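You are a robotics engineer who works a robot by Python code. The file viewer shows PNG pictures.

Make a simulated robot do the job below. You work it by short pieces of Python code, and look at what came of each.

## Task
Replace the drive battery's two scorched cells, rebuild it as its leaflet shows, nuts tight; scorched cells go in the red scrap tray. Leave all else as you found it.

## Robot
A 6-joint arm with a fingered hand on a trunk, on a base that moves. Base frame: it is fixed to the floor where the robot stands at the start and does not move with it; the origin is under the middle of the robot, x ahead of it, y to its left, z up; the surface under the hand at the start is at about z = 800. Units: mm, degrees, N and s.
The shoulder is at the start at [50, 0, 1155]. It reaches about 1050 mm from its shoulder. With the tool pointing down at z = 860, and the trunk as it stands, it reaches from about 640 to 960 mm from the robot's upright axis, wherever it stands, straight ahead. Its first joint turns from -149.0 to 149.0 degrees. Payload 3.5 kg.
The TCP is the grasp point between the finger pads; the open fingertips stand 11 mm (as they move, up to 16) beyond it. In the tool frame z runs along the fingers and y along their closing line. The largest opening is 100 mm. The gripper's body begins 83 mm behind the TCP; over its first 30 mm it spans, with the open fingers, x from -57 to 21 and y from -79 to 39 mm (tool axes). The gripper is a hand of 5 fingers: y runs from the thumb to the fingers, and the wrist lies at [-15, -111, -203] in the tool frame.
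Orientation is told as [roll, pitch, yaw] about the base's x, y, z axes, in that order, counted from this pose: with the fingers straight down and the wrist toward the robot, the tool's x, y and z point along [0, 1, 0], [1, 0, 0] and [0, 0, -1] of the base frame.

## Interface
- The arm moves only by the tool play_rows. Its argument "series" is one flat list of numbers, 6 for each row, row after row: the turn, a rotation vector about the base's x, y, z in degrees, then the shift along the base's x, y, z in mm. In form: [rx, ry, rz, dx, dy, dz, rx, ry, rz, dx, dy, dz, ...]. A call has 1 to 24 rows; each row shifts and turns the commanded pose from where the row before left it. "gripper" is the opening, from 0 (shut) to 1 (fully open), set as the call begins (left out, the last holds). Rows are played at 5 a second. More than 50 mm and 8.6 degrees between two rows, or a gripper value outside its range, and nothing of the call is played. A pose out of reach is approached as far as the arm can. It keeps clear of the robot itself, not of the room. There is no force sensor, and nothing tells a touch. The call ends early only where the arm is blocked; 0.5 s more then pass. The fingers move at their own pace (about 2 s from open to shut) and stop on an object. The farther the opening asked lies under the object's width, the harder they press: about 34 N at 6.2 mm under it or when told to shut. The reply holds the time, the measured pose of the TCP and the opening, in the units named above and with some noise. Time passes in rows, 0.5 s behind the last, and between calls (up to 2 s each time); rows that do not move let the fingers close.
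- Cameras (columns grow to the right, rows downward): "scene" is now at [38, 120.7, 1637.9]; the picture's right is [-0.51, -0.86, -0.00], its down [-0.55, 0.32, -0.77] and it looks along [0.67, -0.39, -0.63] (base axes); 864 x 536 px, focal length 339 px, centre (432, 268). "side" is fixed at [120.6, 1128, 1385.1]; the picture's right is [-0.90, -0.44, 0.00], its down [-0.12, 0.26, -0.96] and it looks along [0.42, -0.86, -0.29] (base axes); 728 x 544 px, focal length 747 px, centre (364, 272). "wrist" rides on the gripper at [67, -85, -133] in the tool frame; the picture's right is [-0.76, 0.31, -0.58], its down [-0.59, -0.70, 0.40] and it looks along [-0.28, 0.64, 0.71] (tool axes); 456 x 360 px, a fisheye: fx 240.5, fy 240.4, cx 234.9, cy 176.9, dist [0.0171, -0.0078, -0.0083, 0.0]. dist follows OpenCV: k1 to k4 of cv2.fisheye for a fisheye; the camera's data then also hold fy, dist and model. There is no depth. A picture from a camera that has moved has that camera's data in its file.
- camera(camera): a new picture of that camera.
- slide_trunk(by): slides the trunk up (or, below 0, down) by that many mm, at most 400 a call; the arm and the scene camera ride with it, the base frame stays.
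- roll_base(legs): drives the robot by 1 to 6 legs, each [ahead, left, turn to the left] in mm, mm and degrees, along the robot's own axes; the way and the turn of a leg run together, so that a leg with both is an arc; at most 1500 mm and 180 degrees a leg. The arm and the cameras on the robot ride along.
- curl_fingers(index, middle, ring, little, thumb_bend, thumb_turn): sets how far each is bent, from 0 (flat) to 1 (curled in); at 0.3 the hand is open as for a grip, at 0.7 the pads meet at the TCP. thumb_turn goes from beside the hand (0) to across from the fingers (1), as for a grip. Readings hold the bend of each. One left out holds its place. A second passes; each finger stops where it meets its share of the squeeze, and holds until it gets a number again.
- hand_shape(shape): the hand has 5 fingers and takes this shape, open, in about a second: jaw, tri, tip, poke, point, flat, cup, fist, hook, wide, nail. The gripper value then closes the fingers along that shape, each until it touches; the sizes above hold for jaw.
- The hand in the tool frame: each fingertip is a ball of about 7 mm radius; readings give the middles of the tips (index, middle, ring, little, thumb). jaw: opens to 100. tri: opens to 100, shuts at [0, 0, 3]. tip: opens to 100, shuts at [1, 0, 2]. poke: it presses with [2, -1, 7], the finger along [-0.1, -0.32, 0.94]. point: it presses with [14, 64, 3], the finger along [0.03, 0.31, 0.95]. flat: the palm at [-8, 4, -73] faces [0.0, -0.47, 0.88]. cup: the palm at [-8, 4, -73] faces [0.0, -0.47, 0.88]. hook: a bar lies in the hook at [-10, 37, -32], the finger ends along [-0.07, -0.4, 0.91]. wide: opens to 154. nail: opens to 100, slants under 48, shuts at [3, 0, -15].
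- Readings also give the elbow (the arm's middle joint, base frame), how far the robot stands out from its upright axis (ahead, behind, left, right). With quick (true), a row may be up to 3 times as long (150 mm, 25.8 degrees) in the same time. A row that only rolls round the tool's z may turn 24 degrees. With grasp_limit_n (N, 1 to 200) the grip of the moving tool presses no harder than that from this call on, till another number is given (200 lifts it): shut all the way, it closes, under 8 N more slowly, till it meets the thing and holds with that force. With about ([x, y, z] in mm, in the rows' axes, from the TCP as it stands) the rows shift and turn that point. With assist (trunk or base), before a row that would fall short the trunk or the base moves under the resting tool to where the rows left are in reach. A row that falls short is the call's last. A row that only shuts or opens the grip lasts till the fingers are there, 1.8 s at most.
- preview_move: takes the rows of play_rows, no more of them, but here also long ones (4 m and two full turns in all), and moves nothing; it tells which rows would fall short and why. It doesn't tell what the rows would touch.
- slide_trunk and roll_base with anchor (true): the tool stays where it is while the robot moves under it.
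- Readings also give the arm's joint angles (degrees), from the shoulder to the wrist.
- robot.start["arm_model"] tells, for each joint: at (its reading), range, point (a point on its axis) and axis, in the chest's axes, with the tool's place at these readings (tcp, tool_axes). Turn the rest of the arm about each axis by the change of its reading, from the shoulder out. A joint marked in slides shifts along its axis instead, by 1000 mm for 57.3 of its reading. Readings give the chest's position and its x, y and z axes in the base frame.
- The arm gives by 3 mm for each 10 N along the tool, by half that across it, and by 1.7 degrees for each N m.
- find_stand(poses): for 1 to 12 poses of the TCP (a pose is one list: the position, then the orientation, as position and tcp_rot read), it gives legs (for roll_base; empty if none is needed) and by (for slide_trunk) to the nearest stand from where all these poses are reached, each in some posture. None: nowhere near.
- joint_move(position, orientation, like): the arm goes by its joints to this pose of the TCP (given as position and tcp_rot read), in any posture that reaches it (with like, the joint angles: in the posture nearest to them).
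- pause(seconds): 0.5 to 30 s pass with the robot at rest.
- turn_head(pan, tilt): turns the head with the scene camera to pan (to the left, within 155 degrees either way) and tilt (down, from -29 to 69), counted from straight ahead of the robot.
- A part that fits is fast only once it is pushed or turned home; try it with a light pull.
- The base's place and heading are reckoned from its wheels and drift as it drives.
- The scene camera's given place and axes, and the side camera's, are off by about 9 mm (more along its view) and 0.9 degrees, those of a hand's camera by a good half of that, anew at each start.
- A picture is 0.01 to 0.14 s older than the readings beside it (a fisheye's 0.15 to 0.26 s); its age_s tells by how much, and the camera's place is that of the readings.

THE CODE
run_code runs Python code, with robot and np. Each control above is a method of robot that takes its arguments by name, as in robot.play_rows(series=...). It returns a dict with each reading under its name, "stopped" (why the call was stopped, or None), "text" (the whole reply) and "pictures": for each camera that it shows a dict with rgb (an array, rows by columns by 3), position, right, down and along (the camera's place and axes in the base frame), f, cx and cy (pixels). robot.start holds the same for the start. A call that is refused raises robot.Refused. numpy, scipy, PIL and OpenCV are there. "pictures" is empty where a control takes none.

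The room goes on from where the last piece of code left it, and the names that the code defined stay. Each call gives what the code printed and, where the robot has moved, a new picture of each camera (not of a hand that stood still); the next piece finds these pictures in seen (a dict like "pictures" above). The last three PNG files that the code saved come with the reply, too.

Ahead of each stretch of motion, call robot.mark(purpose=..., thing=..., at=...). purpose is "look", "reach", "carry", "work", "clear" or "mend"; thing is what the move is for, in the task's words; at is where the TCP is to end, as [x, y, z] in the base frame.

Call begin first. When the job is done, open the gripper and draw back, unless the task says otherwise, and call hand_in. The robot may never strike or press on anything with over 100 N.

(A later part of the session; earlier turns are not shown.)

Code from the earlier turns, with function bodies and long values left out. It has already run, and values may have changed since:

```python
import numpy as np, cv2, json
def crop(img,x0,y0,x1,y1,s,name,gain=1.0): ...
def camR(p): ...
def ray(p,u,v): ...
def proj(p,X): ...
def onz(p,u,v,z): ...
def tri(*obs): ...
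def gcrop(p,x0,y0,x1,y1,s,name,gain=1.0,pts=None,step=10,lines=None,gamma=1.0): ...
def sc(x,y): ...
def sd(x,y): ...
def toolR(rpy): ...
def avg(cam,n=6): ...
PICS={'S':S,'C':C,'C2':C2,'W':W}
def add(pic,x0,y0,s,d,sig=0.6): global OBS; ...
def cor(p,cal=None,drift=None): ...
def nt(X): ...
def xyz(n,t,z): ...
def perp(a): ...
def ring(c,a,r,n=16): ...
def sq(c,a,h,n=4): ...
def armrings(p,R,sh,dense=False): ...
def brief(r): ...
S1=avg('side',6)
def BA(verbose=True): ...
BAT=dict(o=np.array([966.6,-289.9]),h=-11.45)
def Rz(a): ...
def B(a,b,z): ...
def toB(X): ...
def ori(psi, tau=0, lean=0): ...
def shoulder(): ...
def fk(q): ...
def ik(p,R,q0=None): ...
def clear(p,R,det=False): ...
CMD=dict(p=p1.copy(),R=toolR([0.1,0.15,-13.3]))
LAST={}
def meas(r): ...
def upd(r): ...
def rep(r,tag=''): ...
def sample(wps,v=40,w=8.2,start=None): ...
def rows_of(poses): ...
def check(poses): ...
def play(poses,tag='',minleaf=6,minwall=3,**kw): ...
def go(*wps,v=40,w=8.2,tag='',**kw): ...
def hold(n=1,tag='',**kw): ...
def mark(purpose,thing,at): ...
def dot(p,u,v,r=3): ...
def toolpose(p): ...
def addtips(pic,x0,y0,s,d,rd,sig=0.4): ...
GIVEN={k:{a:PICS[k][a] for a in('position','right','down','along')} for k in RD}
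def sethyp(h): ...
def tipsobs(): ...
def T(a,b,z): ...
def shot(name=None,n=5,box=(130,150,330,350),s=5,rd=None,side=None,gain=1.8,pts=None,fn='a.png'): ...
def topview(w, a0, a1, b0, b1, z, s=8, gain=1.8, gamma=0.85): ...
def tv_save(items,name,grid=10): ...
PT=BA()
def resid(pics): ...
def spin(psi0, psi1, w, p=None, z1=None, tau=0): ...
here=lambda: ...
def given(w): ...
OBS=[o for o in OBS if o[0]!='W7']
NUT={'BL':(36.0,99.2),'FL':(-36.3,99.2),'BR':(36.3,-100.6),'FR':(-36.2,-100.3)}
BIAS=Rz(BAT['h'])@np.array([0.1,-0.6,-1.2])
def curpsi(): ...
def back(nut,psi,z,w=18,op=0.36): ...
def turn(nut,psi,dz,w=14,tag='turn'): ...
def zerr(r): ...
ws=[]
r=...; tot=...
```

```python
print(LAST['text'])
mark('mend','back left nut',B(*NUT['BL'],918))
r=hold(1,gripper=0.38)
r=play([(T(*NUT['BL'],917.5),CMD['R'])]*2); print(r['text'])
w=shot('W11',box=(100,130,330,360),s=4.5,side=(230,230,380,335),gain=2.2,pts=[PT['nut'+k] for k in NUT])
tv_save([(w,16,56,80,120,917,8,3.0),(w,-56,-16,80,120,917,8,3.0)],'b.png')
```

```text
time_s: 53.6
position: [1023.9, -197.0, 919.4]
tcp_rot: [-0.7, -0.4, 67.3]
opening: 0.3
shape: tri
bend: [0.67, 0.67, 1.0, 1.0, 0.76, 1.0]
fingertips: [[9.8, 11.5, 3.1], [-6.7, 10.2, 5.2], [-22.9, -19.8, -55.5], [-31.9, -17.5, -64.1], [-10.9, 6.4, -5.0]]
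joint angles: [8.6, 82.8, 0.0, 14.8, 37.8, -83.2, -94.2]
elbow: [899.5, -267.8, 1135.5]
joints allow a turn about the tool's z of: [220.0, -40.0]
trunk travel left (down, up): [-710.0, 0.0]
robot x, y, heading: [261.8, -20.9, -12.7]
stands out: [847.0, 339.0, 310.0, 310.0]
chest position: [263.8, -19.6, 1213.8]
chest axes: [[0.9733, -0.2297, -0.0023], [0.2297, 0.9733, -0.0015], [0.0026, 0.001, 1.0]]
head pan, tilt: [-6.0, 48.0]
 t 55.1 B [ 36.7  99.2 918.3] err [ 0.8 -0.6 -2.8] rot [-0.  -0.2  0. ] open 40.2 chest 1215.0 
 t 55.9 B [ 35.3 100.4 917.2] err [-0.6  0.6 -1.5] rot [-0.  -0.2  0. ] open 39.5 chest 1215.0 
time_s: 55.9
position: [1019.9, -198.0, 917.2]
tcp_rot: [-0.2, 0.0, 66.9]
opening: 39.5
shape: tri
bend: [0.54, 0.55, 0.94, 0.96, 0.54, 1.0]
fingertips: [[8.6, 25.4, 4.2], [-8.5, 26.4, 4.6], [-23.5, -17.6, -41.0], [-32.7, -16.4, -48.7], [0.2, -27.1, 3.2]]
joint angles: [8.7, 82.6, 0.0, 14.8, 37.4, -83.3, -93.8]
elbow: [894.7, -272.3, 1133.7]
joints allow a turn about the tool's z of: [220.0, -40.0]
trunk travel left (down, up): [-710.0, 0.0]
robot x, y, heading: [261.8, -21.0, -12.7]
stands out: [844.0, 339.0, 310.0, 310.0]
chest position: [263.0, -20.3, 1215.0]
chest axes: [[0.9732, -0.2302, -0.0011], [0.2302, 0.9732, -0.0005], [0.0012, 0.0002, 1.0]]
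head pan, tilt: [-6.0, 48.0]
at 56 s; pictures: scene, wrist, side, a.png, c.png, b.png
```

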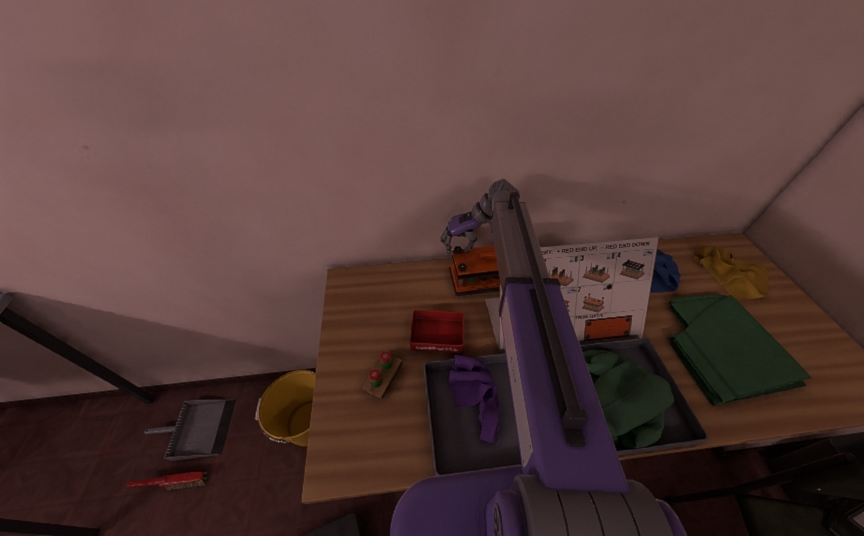

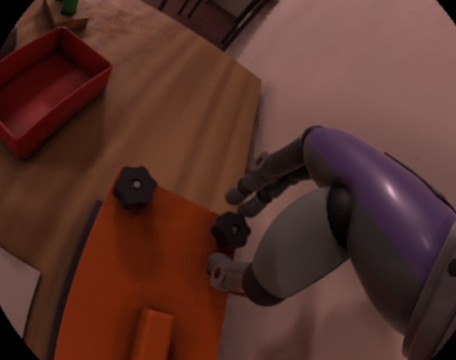

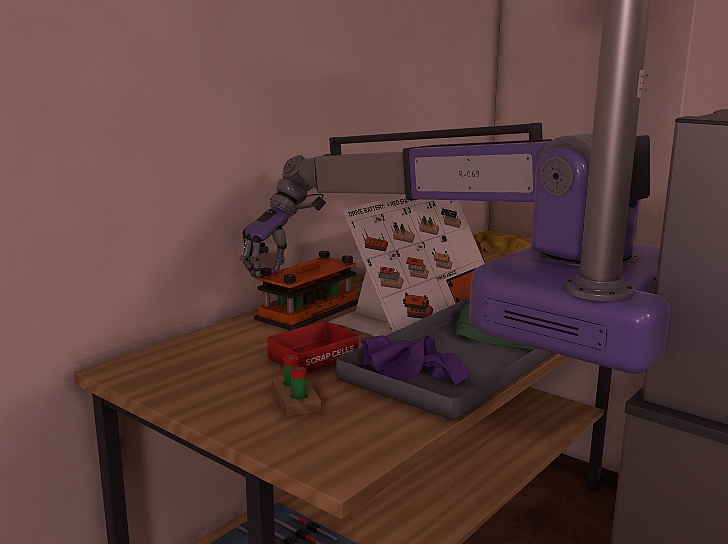

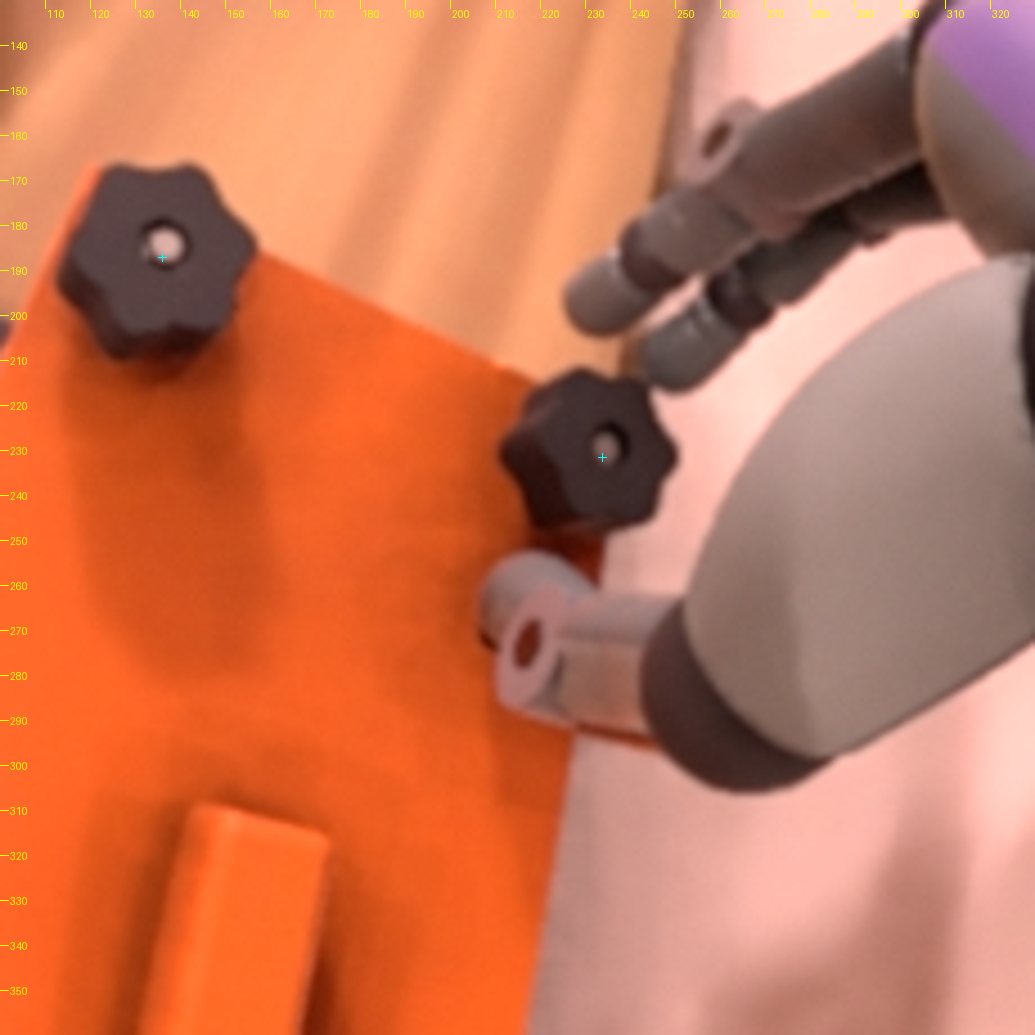

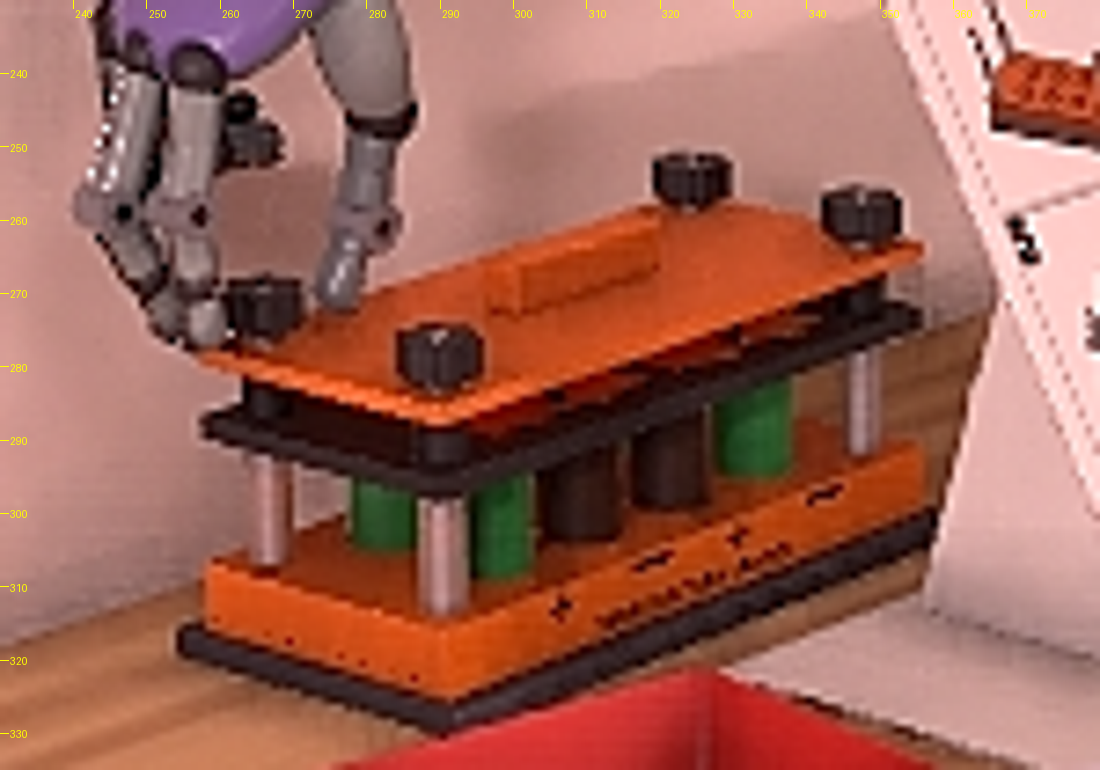

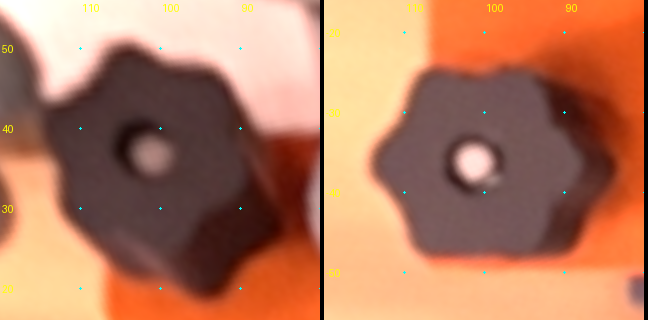

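```python
mark('work','back left nut',B(*NUT['BL'],940))
r=play([(T(*NUT['BL'],916.5),CMD['R'])]+[(T(*NUT['BL'],916.5),CMD['R'])]*3,gripper=0.05,grasp_limit_n=14); print(r['fingertips'])
p=CMD['p'].copy()
r=play([(p+[0,0,d],CMD['R']) for d in(1.5,3,4.5,4.5)]); print(r['fingertips'])
w=shot('W12',box=(180,180,290,280),s=8,side=(230,230,320,300),gain=2.5)
```

```text
t 57.2 B [ 35.8  99.  914.9] err [-0.1 -0.8 -2.8] rot [-0.  -0.2  0. ] open 20.5 chest 1215.0 
[[8.2, 16.1, 3.5], [-10.2, 14.7, 3.5], [-23.6, -18.2, -45.1], [-31.6, -17.0, -52.9], [0.5, -16.3, 1.7]]
 t 58.1 B [ 36.1 100.  916.1] err [ 0.2  0.2 -6.1] rot [-0.1 -0.2  0. ] open 18.4 chest 1215.1 
[[8.7, 14.3, 3.2], [-10.1, 15.4, 4.1], [-22.5, -18.8, -53.1], [-31.9, -17.2, -62.0], [-0.1, -18.8, 2.6]]
at 58 s; pictures: scene, wrist, side, a.png, c.png
```

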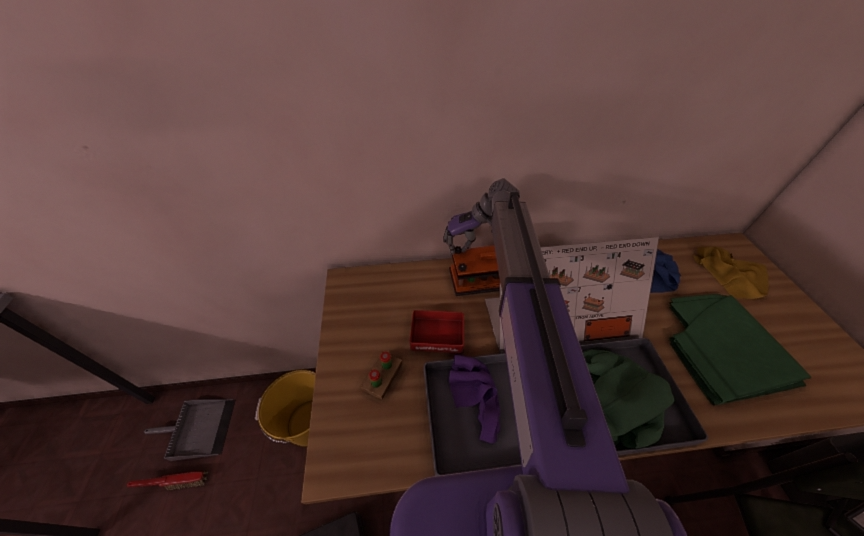

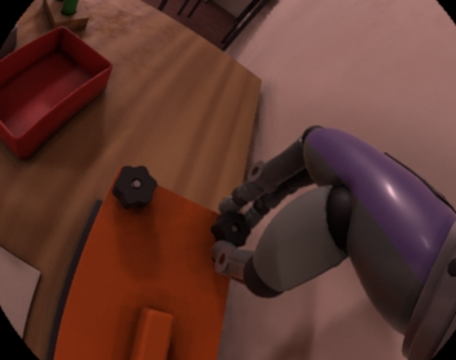

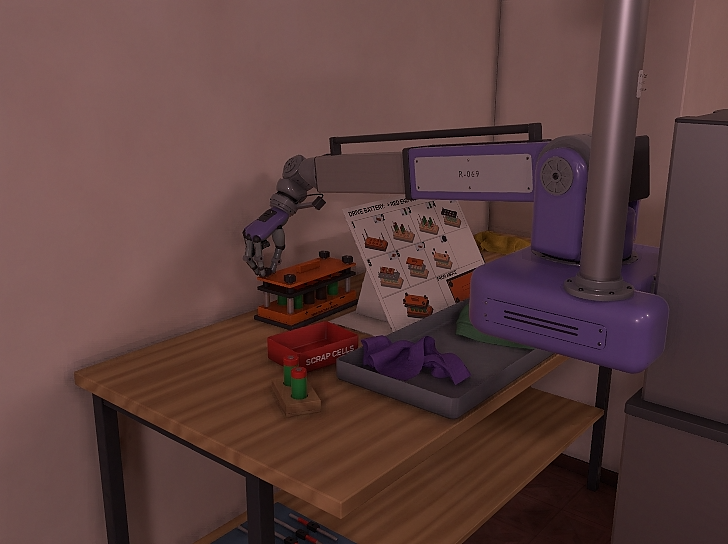

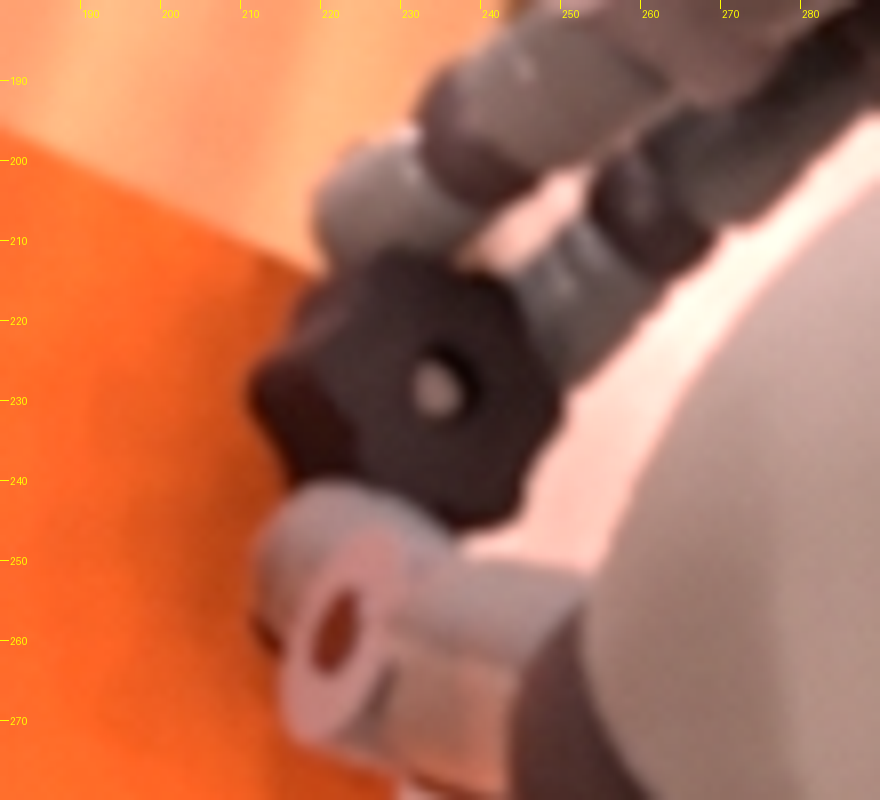

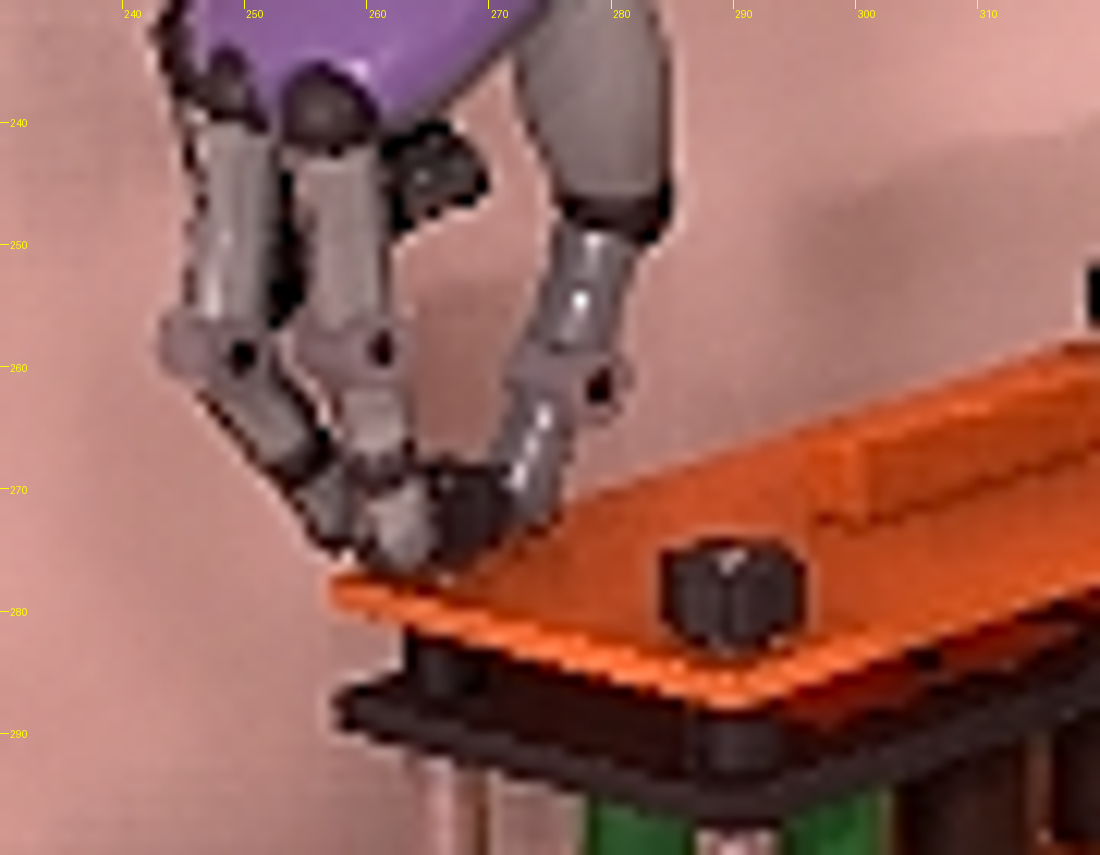

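```python
mark('work','back left nut',B(*NUT['BL'],920))
play([(T(*NUT['BL'],917),CMD['R'])])
back('BL',-72,917,w=16)
r=play(here()*2+spin(-72,78,10.5,z1=3.5),gripper=0.05,quick=True); print(r['fingertips'])
w=shot('W13',box=(180,180,290,280),s=8,side=(230,230,320,300),gain=2.5)
```

```text
t 58.6 B [ 35.3  98.8 916.1] err [-0.6 -1.  -2.1] rot [-0.1 -0.3  0. ] open 18.4 chest 1215.4 
back t 62.5 B [ 35.4  98.9 916.5] err [-0.5 -0.9 -1.7] rot [-0.4  0.2  0.2] open 37.1 chest 1216.1 
 t 67.0 B [ 35.4 101.  916.5] err [-0.5  1.2 -5.2] rot [ 0.2 -0.5  0. ] open 15.0 chest 1216.1 
[[8.8, 15.0, 3.3], [-9.3, 14.4, 4.6], [-23.4, -19.1, -55.0], [-31.9, -16.3, -63.0], [0.4, -17.6, 3.2]]
at 67 s; pictures: scene, wrist, side, a.png, c.png
```

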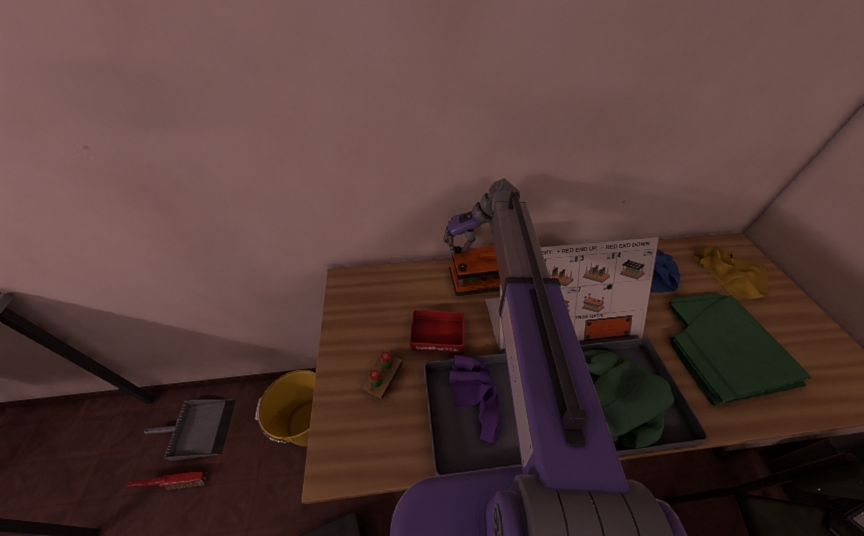

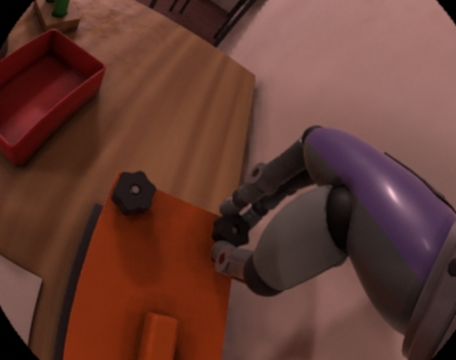

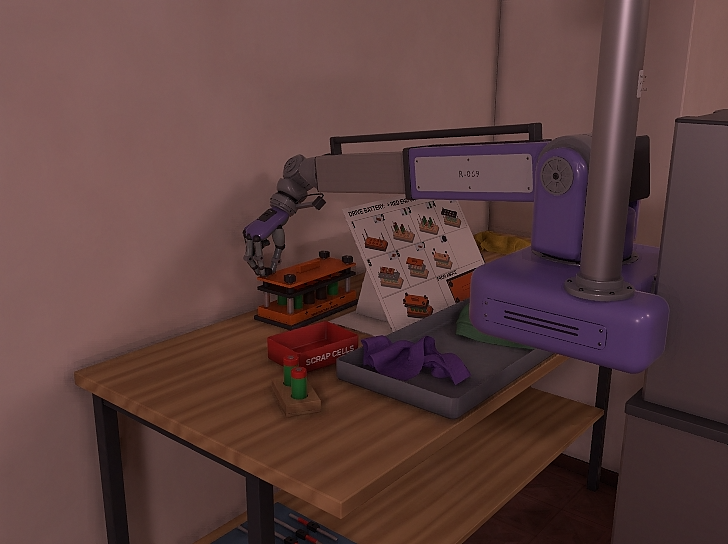

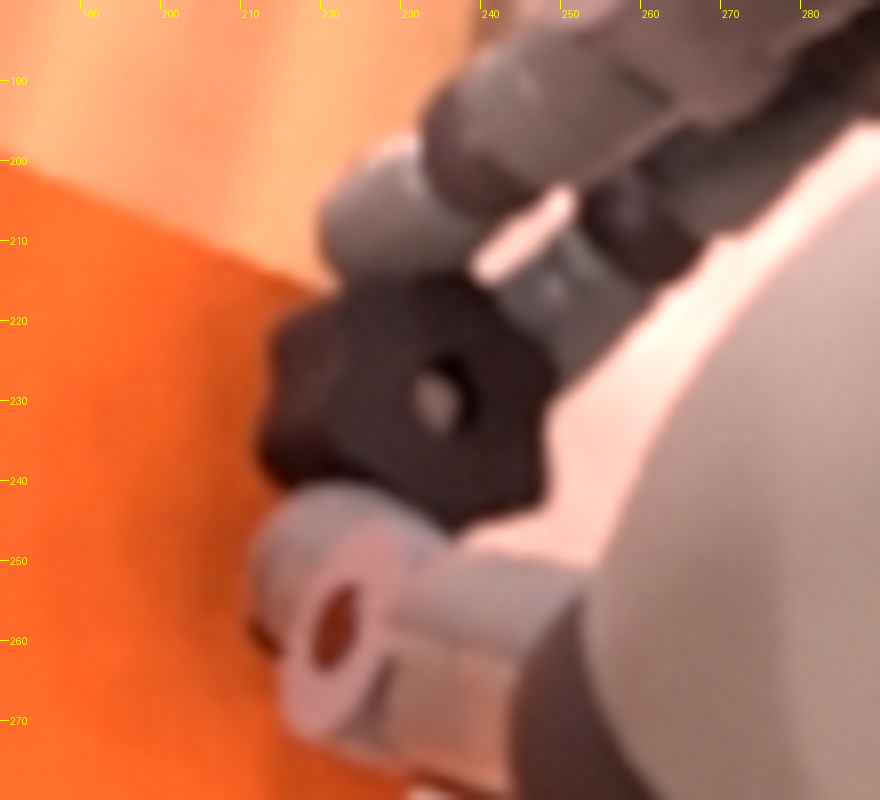

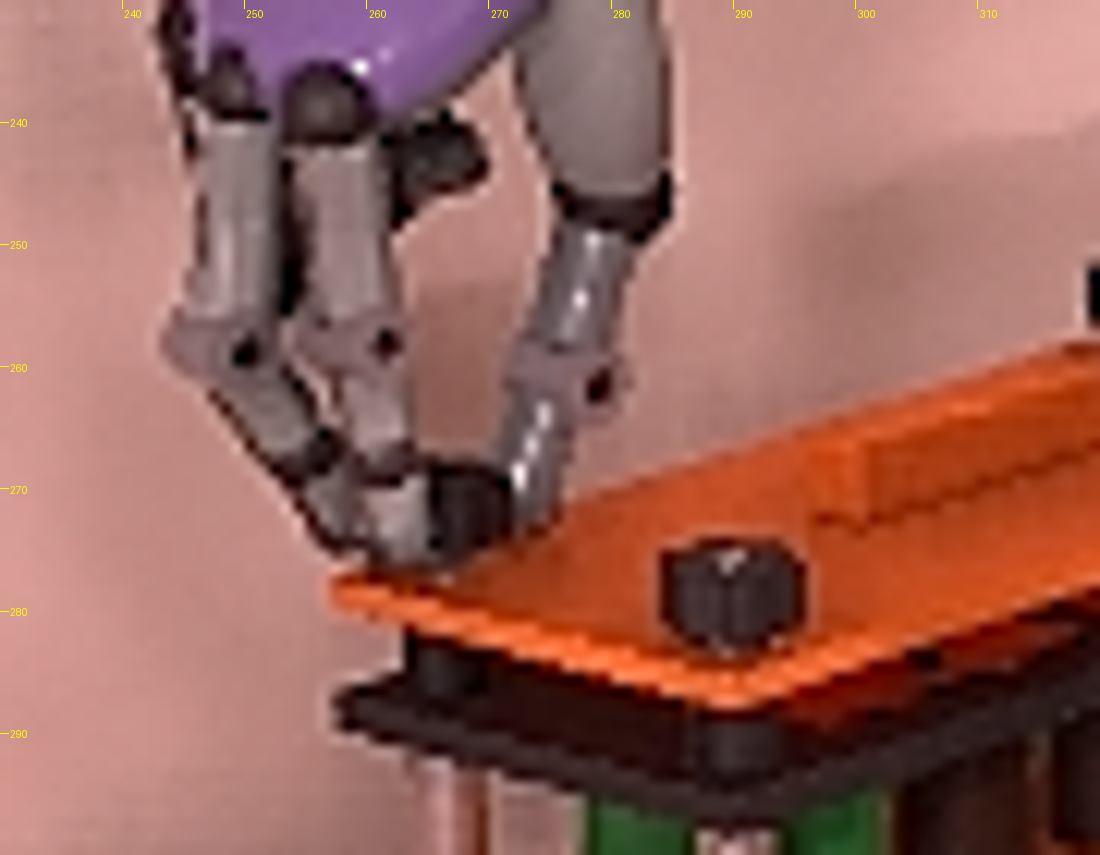

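```python
s=avg('side',6)
a=np.hstack([S1['rgb'][240:335,245:370],s['rgb'][240:335,245:370]])
gcrop(a,0,0,250,95,5.5,'a.png',2.0,step=0)
w=shot('W14',box=(60,120,330,360),s=4,pts=[PT[k] for k in('nutBL','nutFL','lidFL','baseFL','foot','hBL','hFL')],fn='b.png')
```

```text
at 67 s; pictures: a.png, b.png
```

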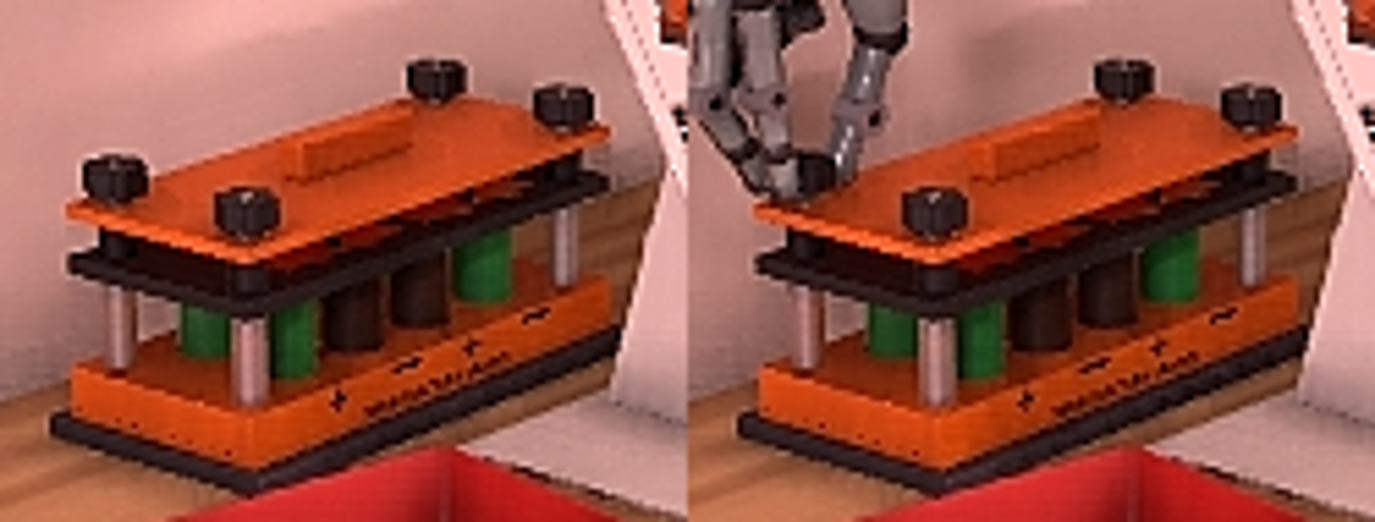

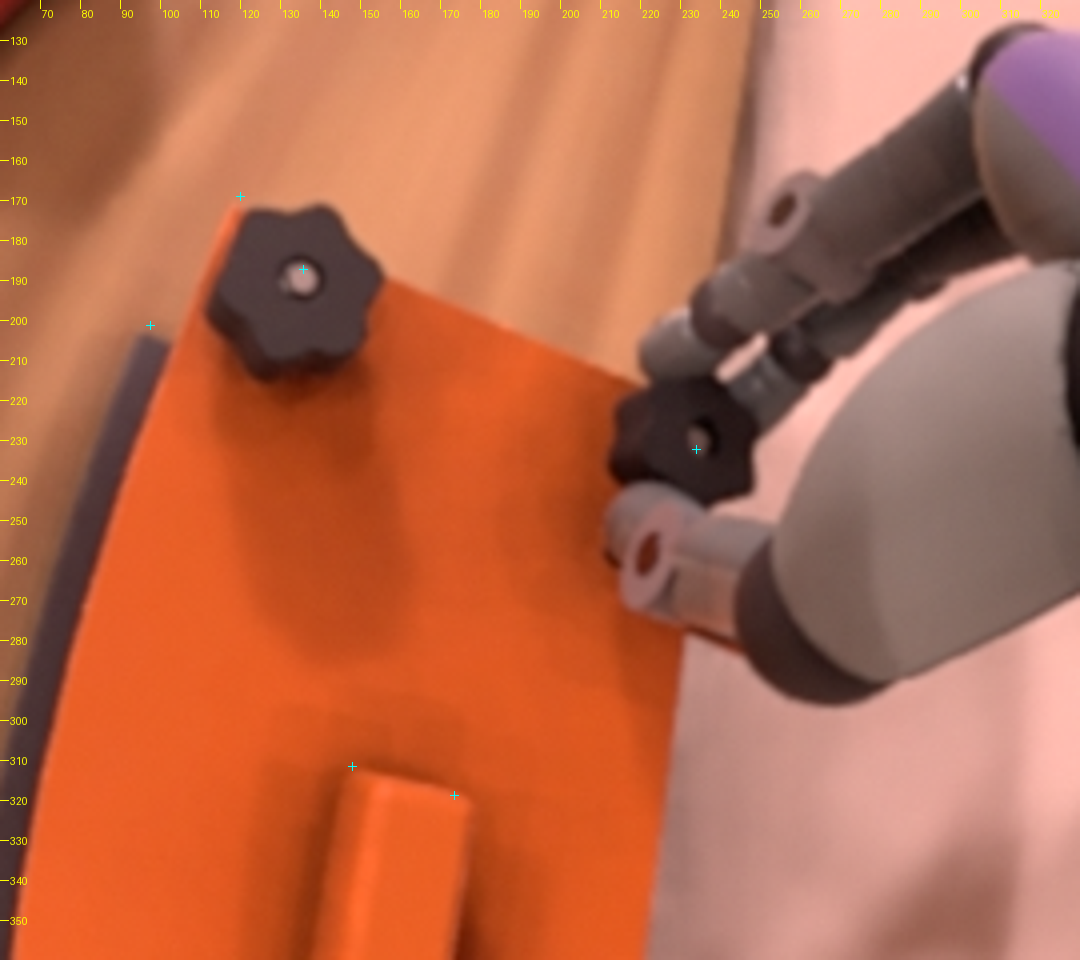

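```python
tot=880; ws=[]
for i in range(3):
    z=917.3+0.4*i
    back('BL',-72,z,w=16)
    r=play(here()*2+spin(-72,78,10.5,z1=3.5),gripper=0.05,quick=True,tag='turn'); tot+=150
    ws.append(shot(box=None))
    if zerr(r)>-3.0 or r['opening']<8: break
print(tot)
w=shot('W15',box=(180,180,290,280),s=8,side=(230,230,320,300),gain=2.5)
tv_save([(x,16,56,80,120,917,8,3.0) for x in [PICS['W13']]+ws],'b.png')
```

```text
back t 70.8 B [ 34.9  99.9 916.7] err [-1.   0.1 -1.8] rot [-0.3 -0.2  0. ] open 37.7 chest 1216.1 
turn t 75.4 B [ 36.1  98.2 916.9] err [ 0.2 -1.6 -5.1] rot [ 0.  -0.3  0.2] open 17.9 chest 1215.4 
back t 79.2 B [ 35.5  99.4 916.2] err [-0.4 -0.4 -2.7] rot [-0.2 -0.1 -0.1] open 37.2 chest 1214.4 
turn t 84.0 B [ 35.8  99.2 916.6] err [-0.1 -0.6 -5.8] rot [ 0.2 -0.2  0.1] open 18.3 chest 1214.4 
back t 87.8 B [ 35.9 100.3 915.3] err [ 0.   0.5 -4. ] rot [-0.3  0.   0. ] open 37.0 chest 1214.4 
turn t 92.4 B [ 35.6 101.4 917.6] err [-0.3  1.6 -5.2] rot [ 0.1 -0.1  0.1] open 17.0 chest 1214.4 
1330
at 92 s; pictures: scene, wrist, side, a.png, c.png, b.png
```

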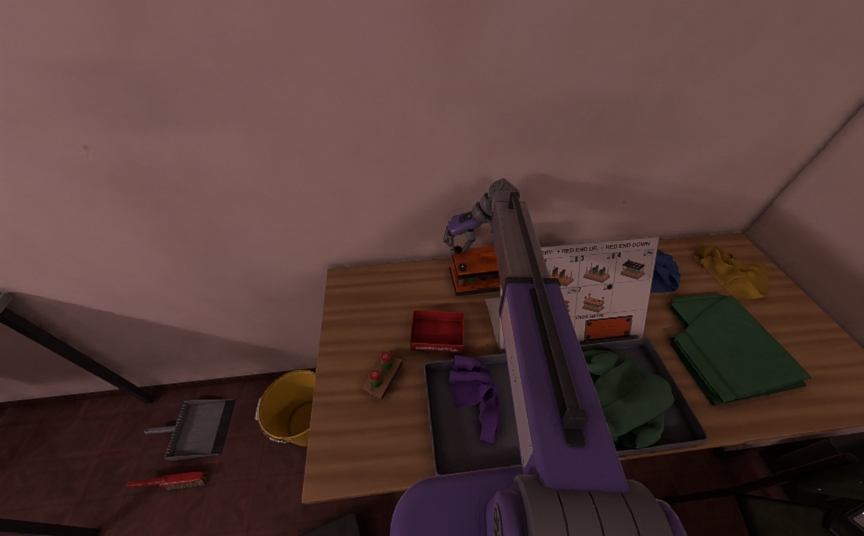

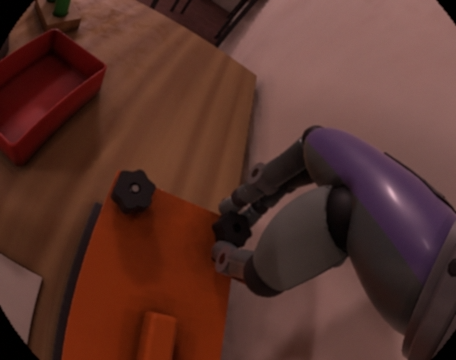

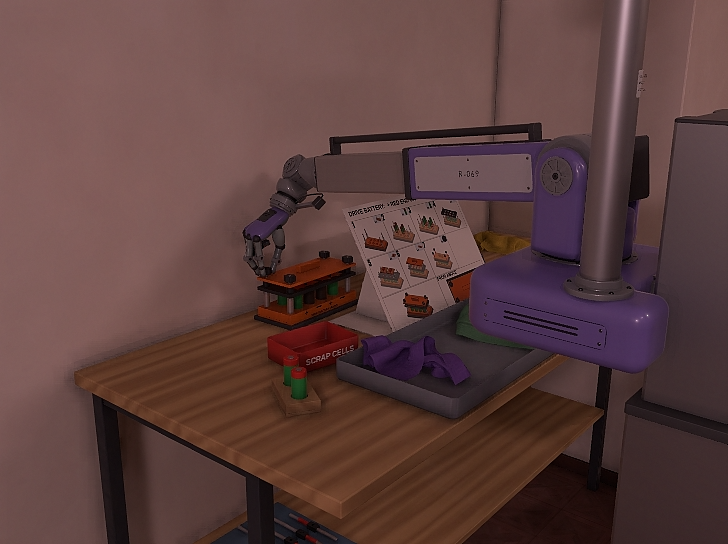

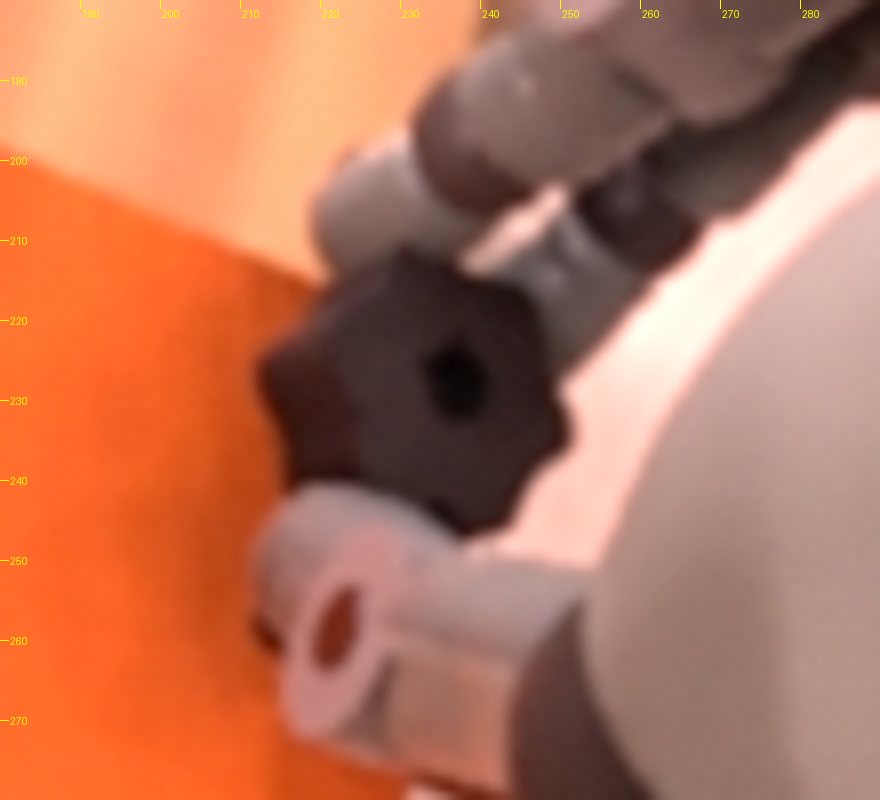

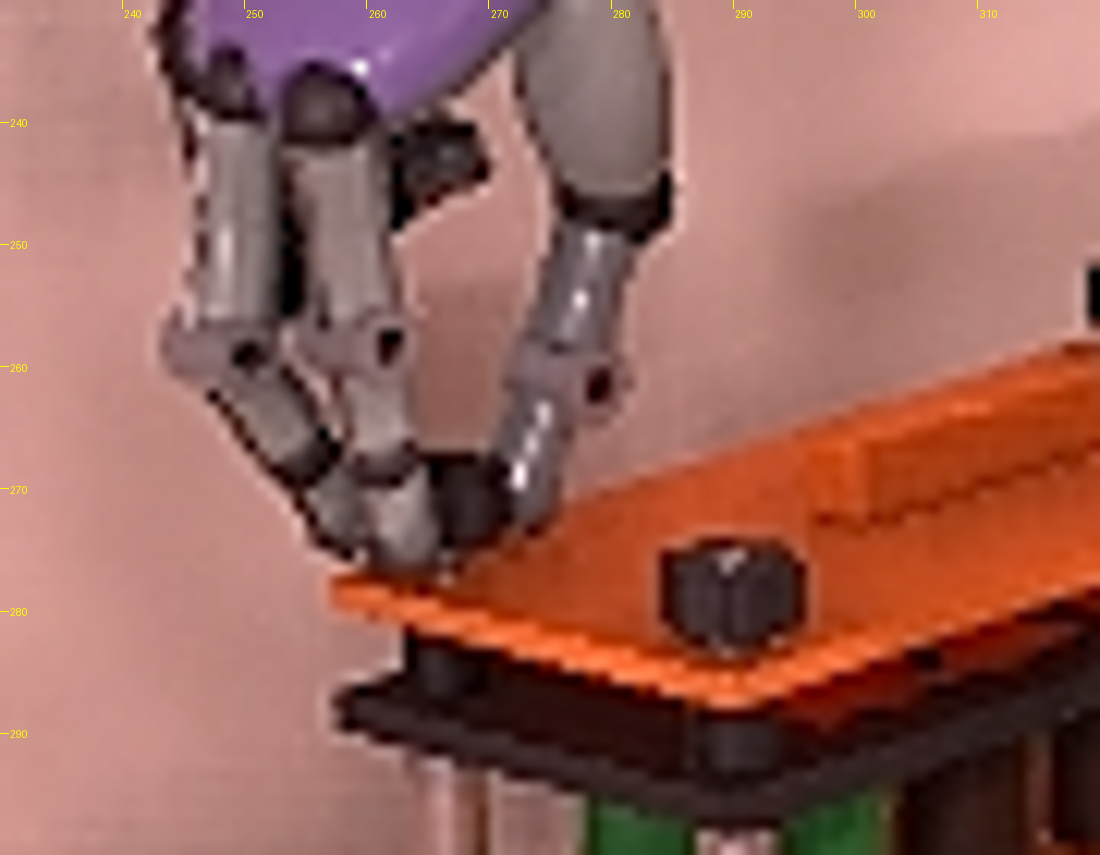

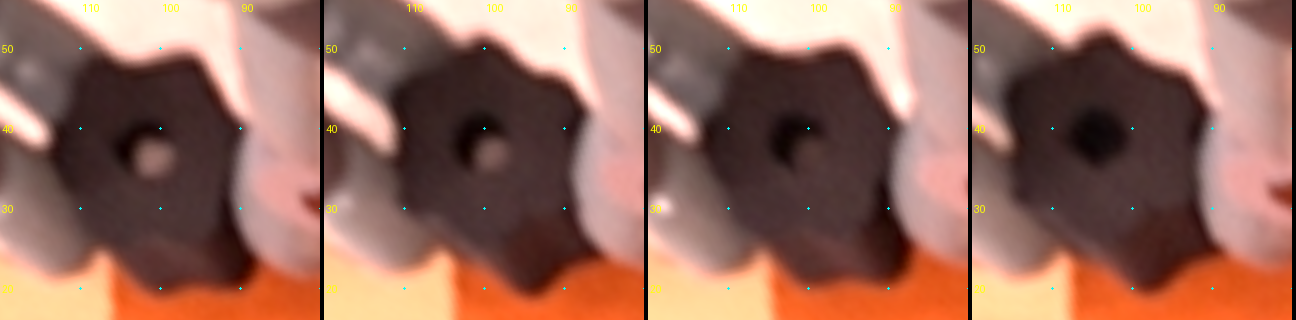

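```python
p=CMD['p'].copy(); z0=LAST['position'][2]
r=play([(p+[0,0,d],CMD['R']) for d in(2,4,4)]); print(r['position'][2]-z0,r['fingertips'])
w=shot('W16',box=(180,180,290,280),s=8,side=(230,230,320,300),gain=2.5)
```

```text
t 93.1 B [ 36.   98.3 918.6] err [ 0.1 -1.5 -8.2] rot [0.  0.  0.1] open 16.7 chest 1214.2 
1.0 [[8.9, 15.7, 4.0], [-7.5, 14.6, 4.2], [-22.1, -20.2, -56.0], [-32.4, -16.6, -62.7], [0.1, -16.9, 2.8]]
at 93 s; pictures: scene, wrist, side, a.png, c.png
```

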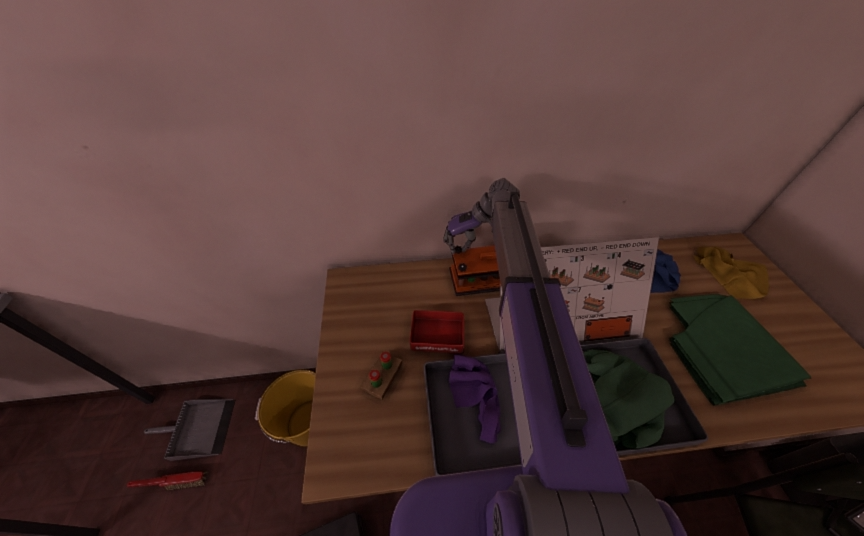

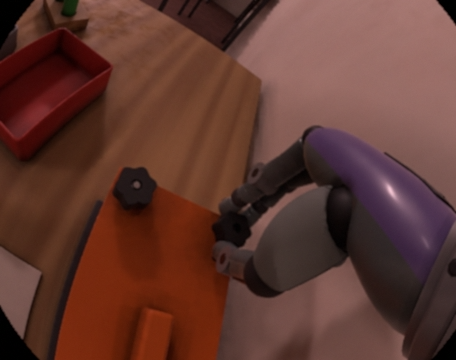

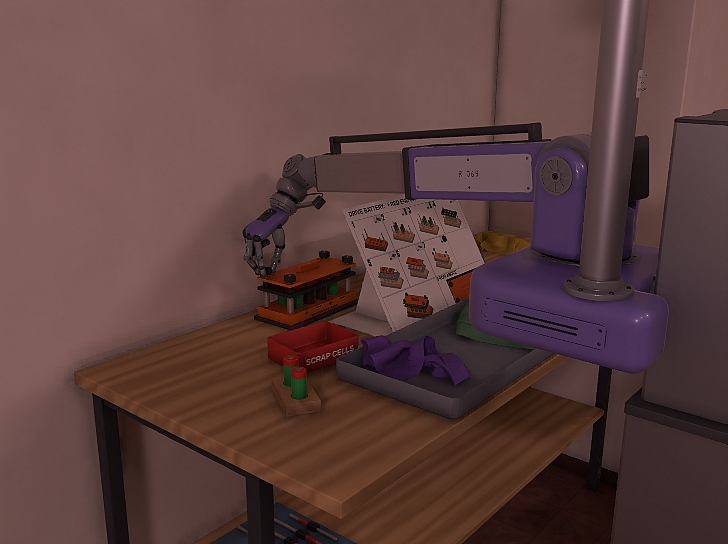

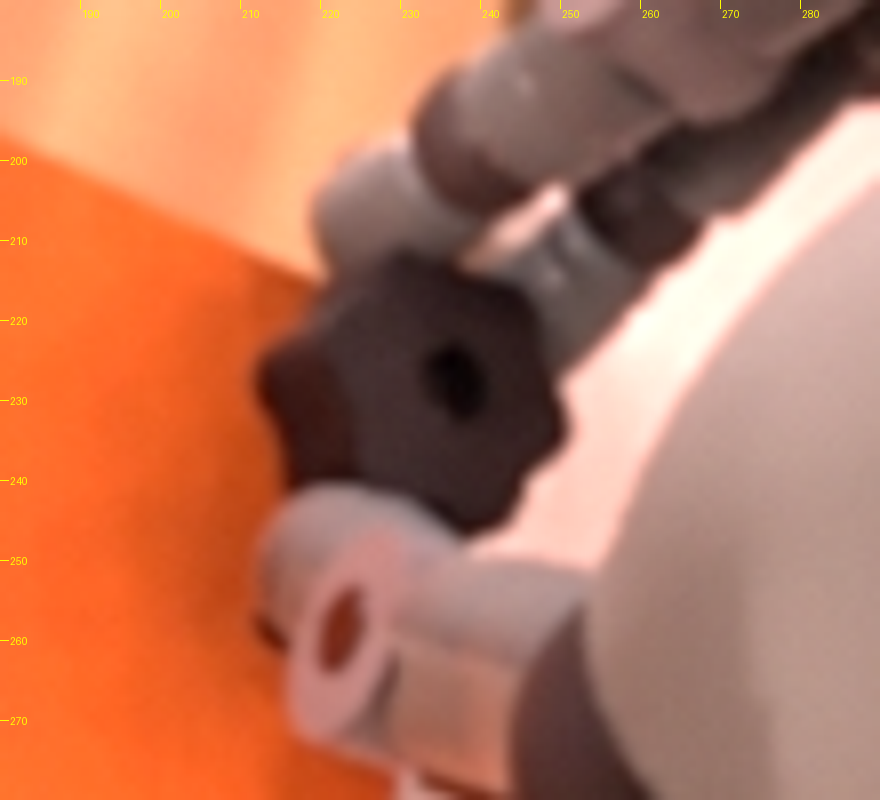

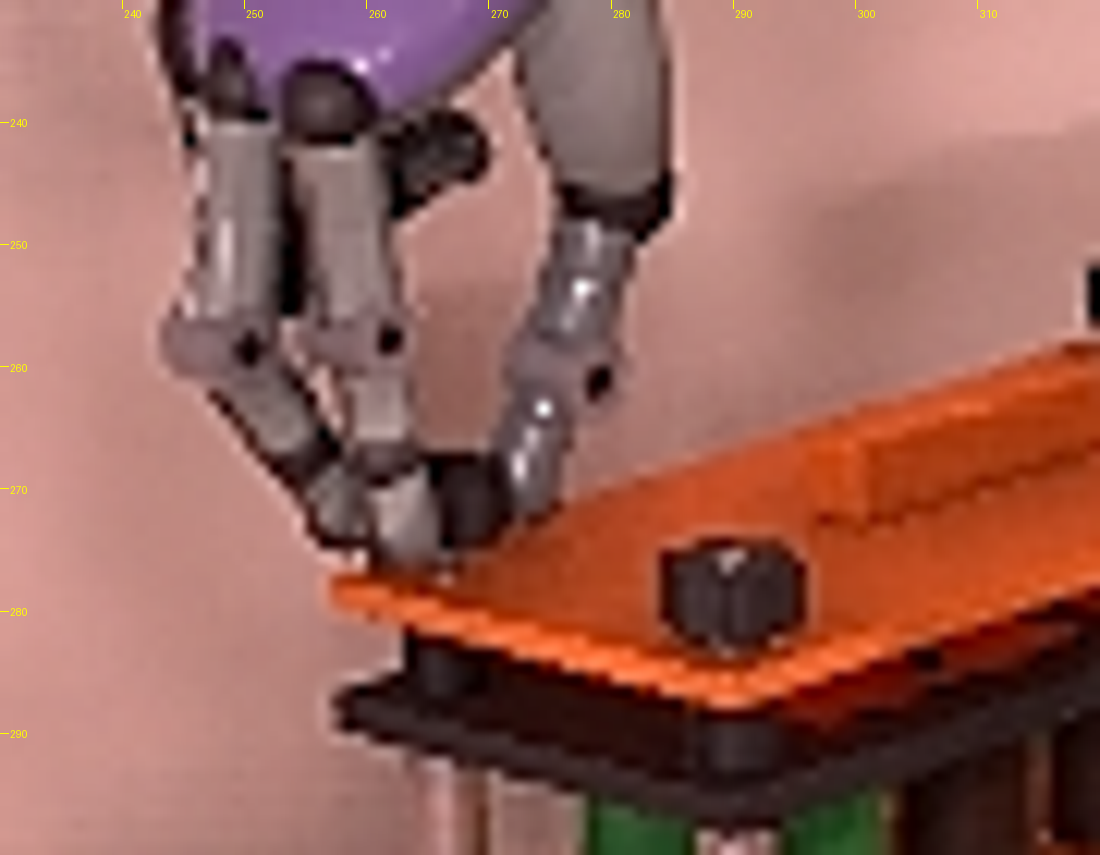

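```python
def learn(r,g=0.6):
    global BIAS
    BIAS=BIAS+g*((meas(r)[0]-CMD['p'])-BIAS)
BIAS=Rz(BAT['h'])@np.array([-0.2,-0.1,-3.0])
play([(T(*NUT['BL'],918.0),CMD['R'])])
ws=[]
def strokes(nut,lo,hi,n,zf,pull=4.0,w=10.5):
    global tot
    for i in range(n):
        r0=back(nut,lo,zf(tot),w=16); learn(r0); p=T(*NUT[nut],zf(tot)); 
        r=play([(p,CMD['R'].copy())]*2+spin(lo,hi,w,p=p,z1=pull),gripper=0.05,quick=True,tag='turn'); tot+=hi-lo
        ws.append(shot(box=None)); dz=r['position'][2]-zf(tot-(hi-lo)); print('   total',tot,'rise',round(dz,1))
        if dz>pull-1.0 or r['opening']<8: return True
    return False
zf=lambda t:914.5+t/360
print(strokes('BL',-72,78,4,zf))
w=shot('W17',box=(180,180,290,280),s=8,side=(230,230,320,300),gain=2.5)
tv_save([(x,16,56,80,120,917,8,3.0) for x in ws],'b.png')
```

```text
t 93.6 B [ 35.1 100.2 916.7] err [-1.1  0.9 -4.3] rot [ 0.1 -0.1  0.1] open 16.8 chest 1214.6 
back t 97.4 B [ 35.1 100.1 916.9] err [-1.1  0.8 -4.3] rot [-0.3  0.  -0.1] open 36.4 chest 1214.4 
turn t 101.4 B [ 36.1  98.3 919. ] err [-0.6 -0.4 -7. ] rot [ 0.  -0.4  0.2] open 18.5 chest 1214.4 
   total 1480 rise 0.8
back t 105.4 B [ 36.6  98.1 918.5] err [-0.2 -0.7 -3.9] rot [-0.3  0.   0.2] open 36.4 chest 1214.4 
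turn t 110.2 B [ 37.8  99.1 923.1] err [ 1.4 -0.3 -3.4] rot [-0.1 -0.4  0.1] open 17.9 chest 1214.4 
   total 1630 rise 4.5
True
at 110 s; pictures: scene, wrist, side, a.png, c.png, b.png
```

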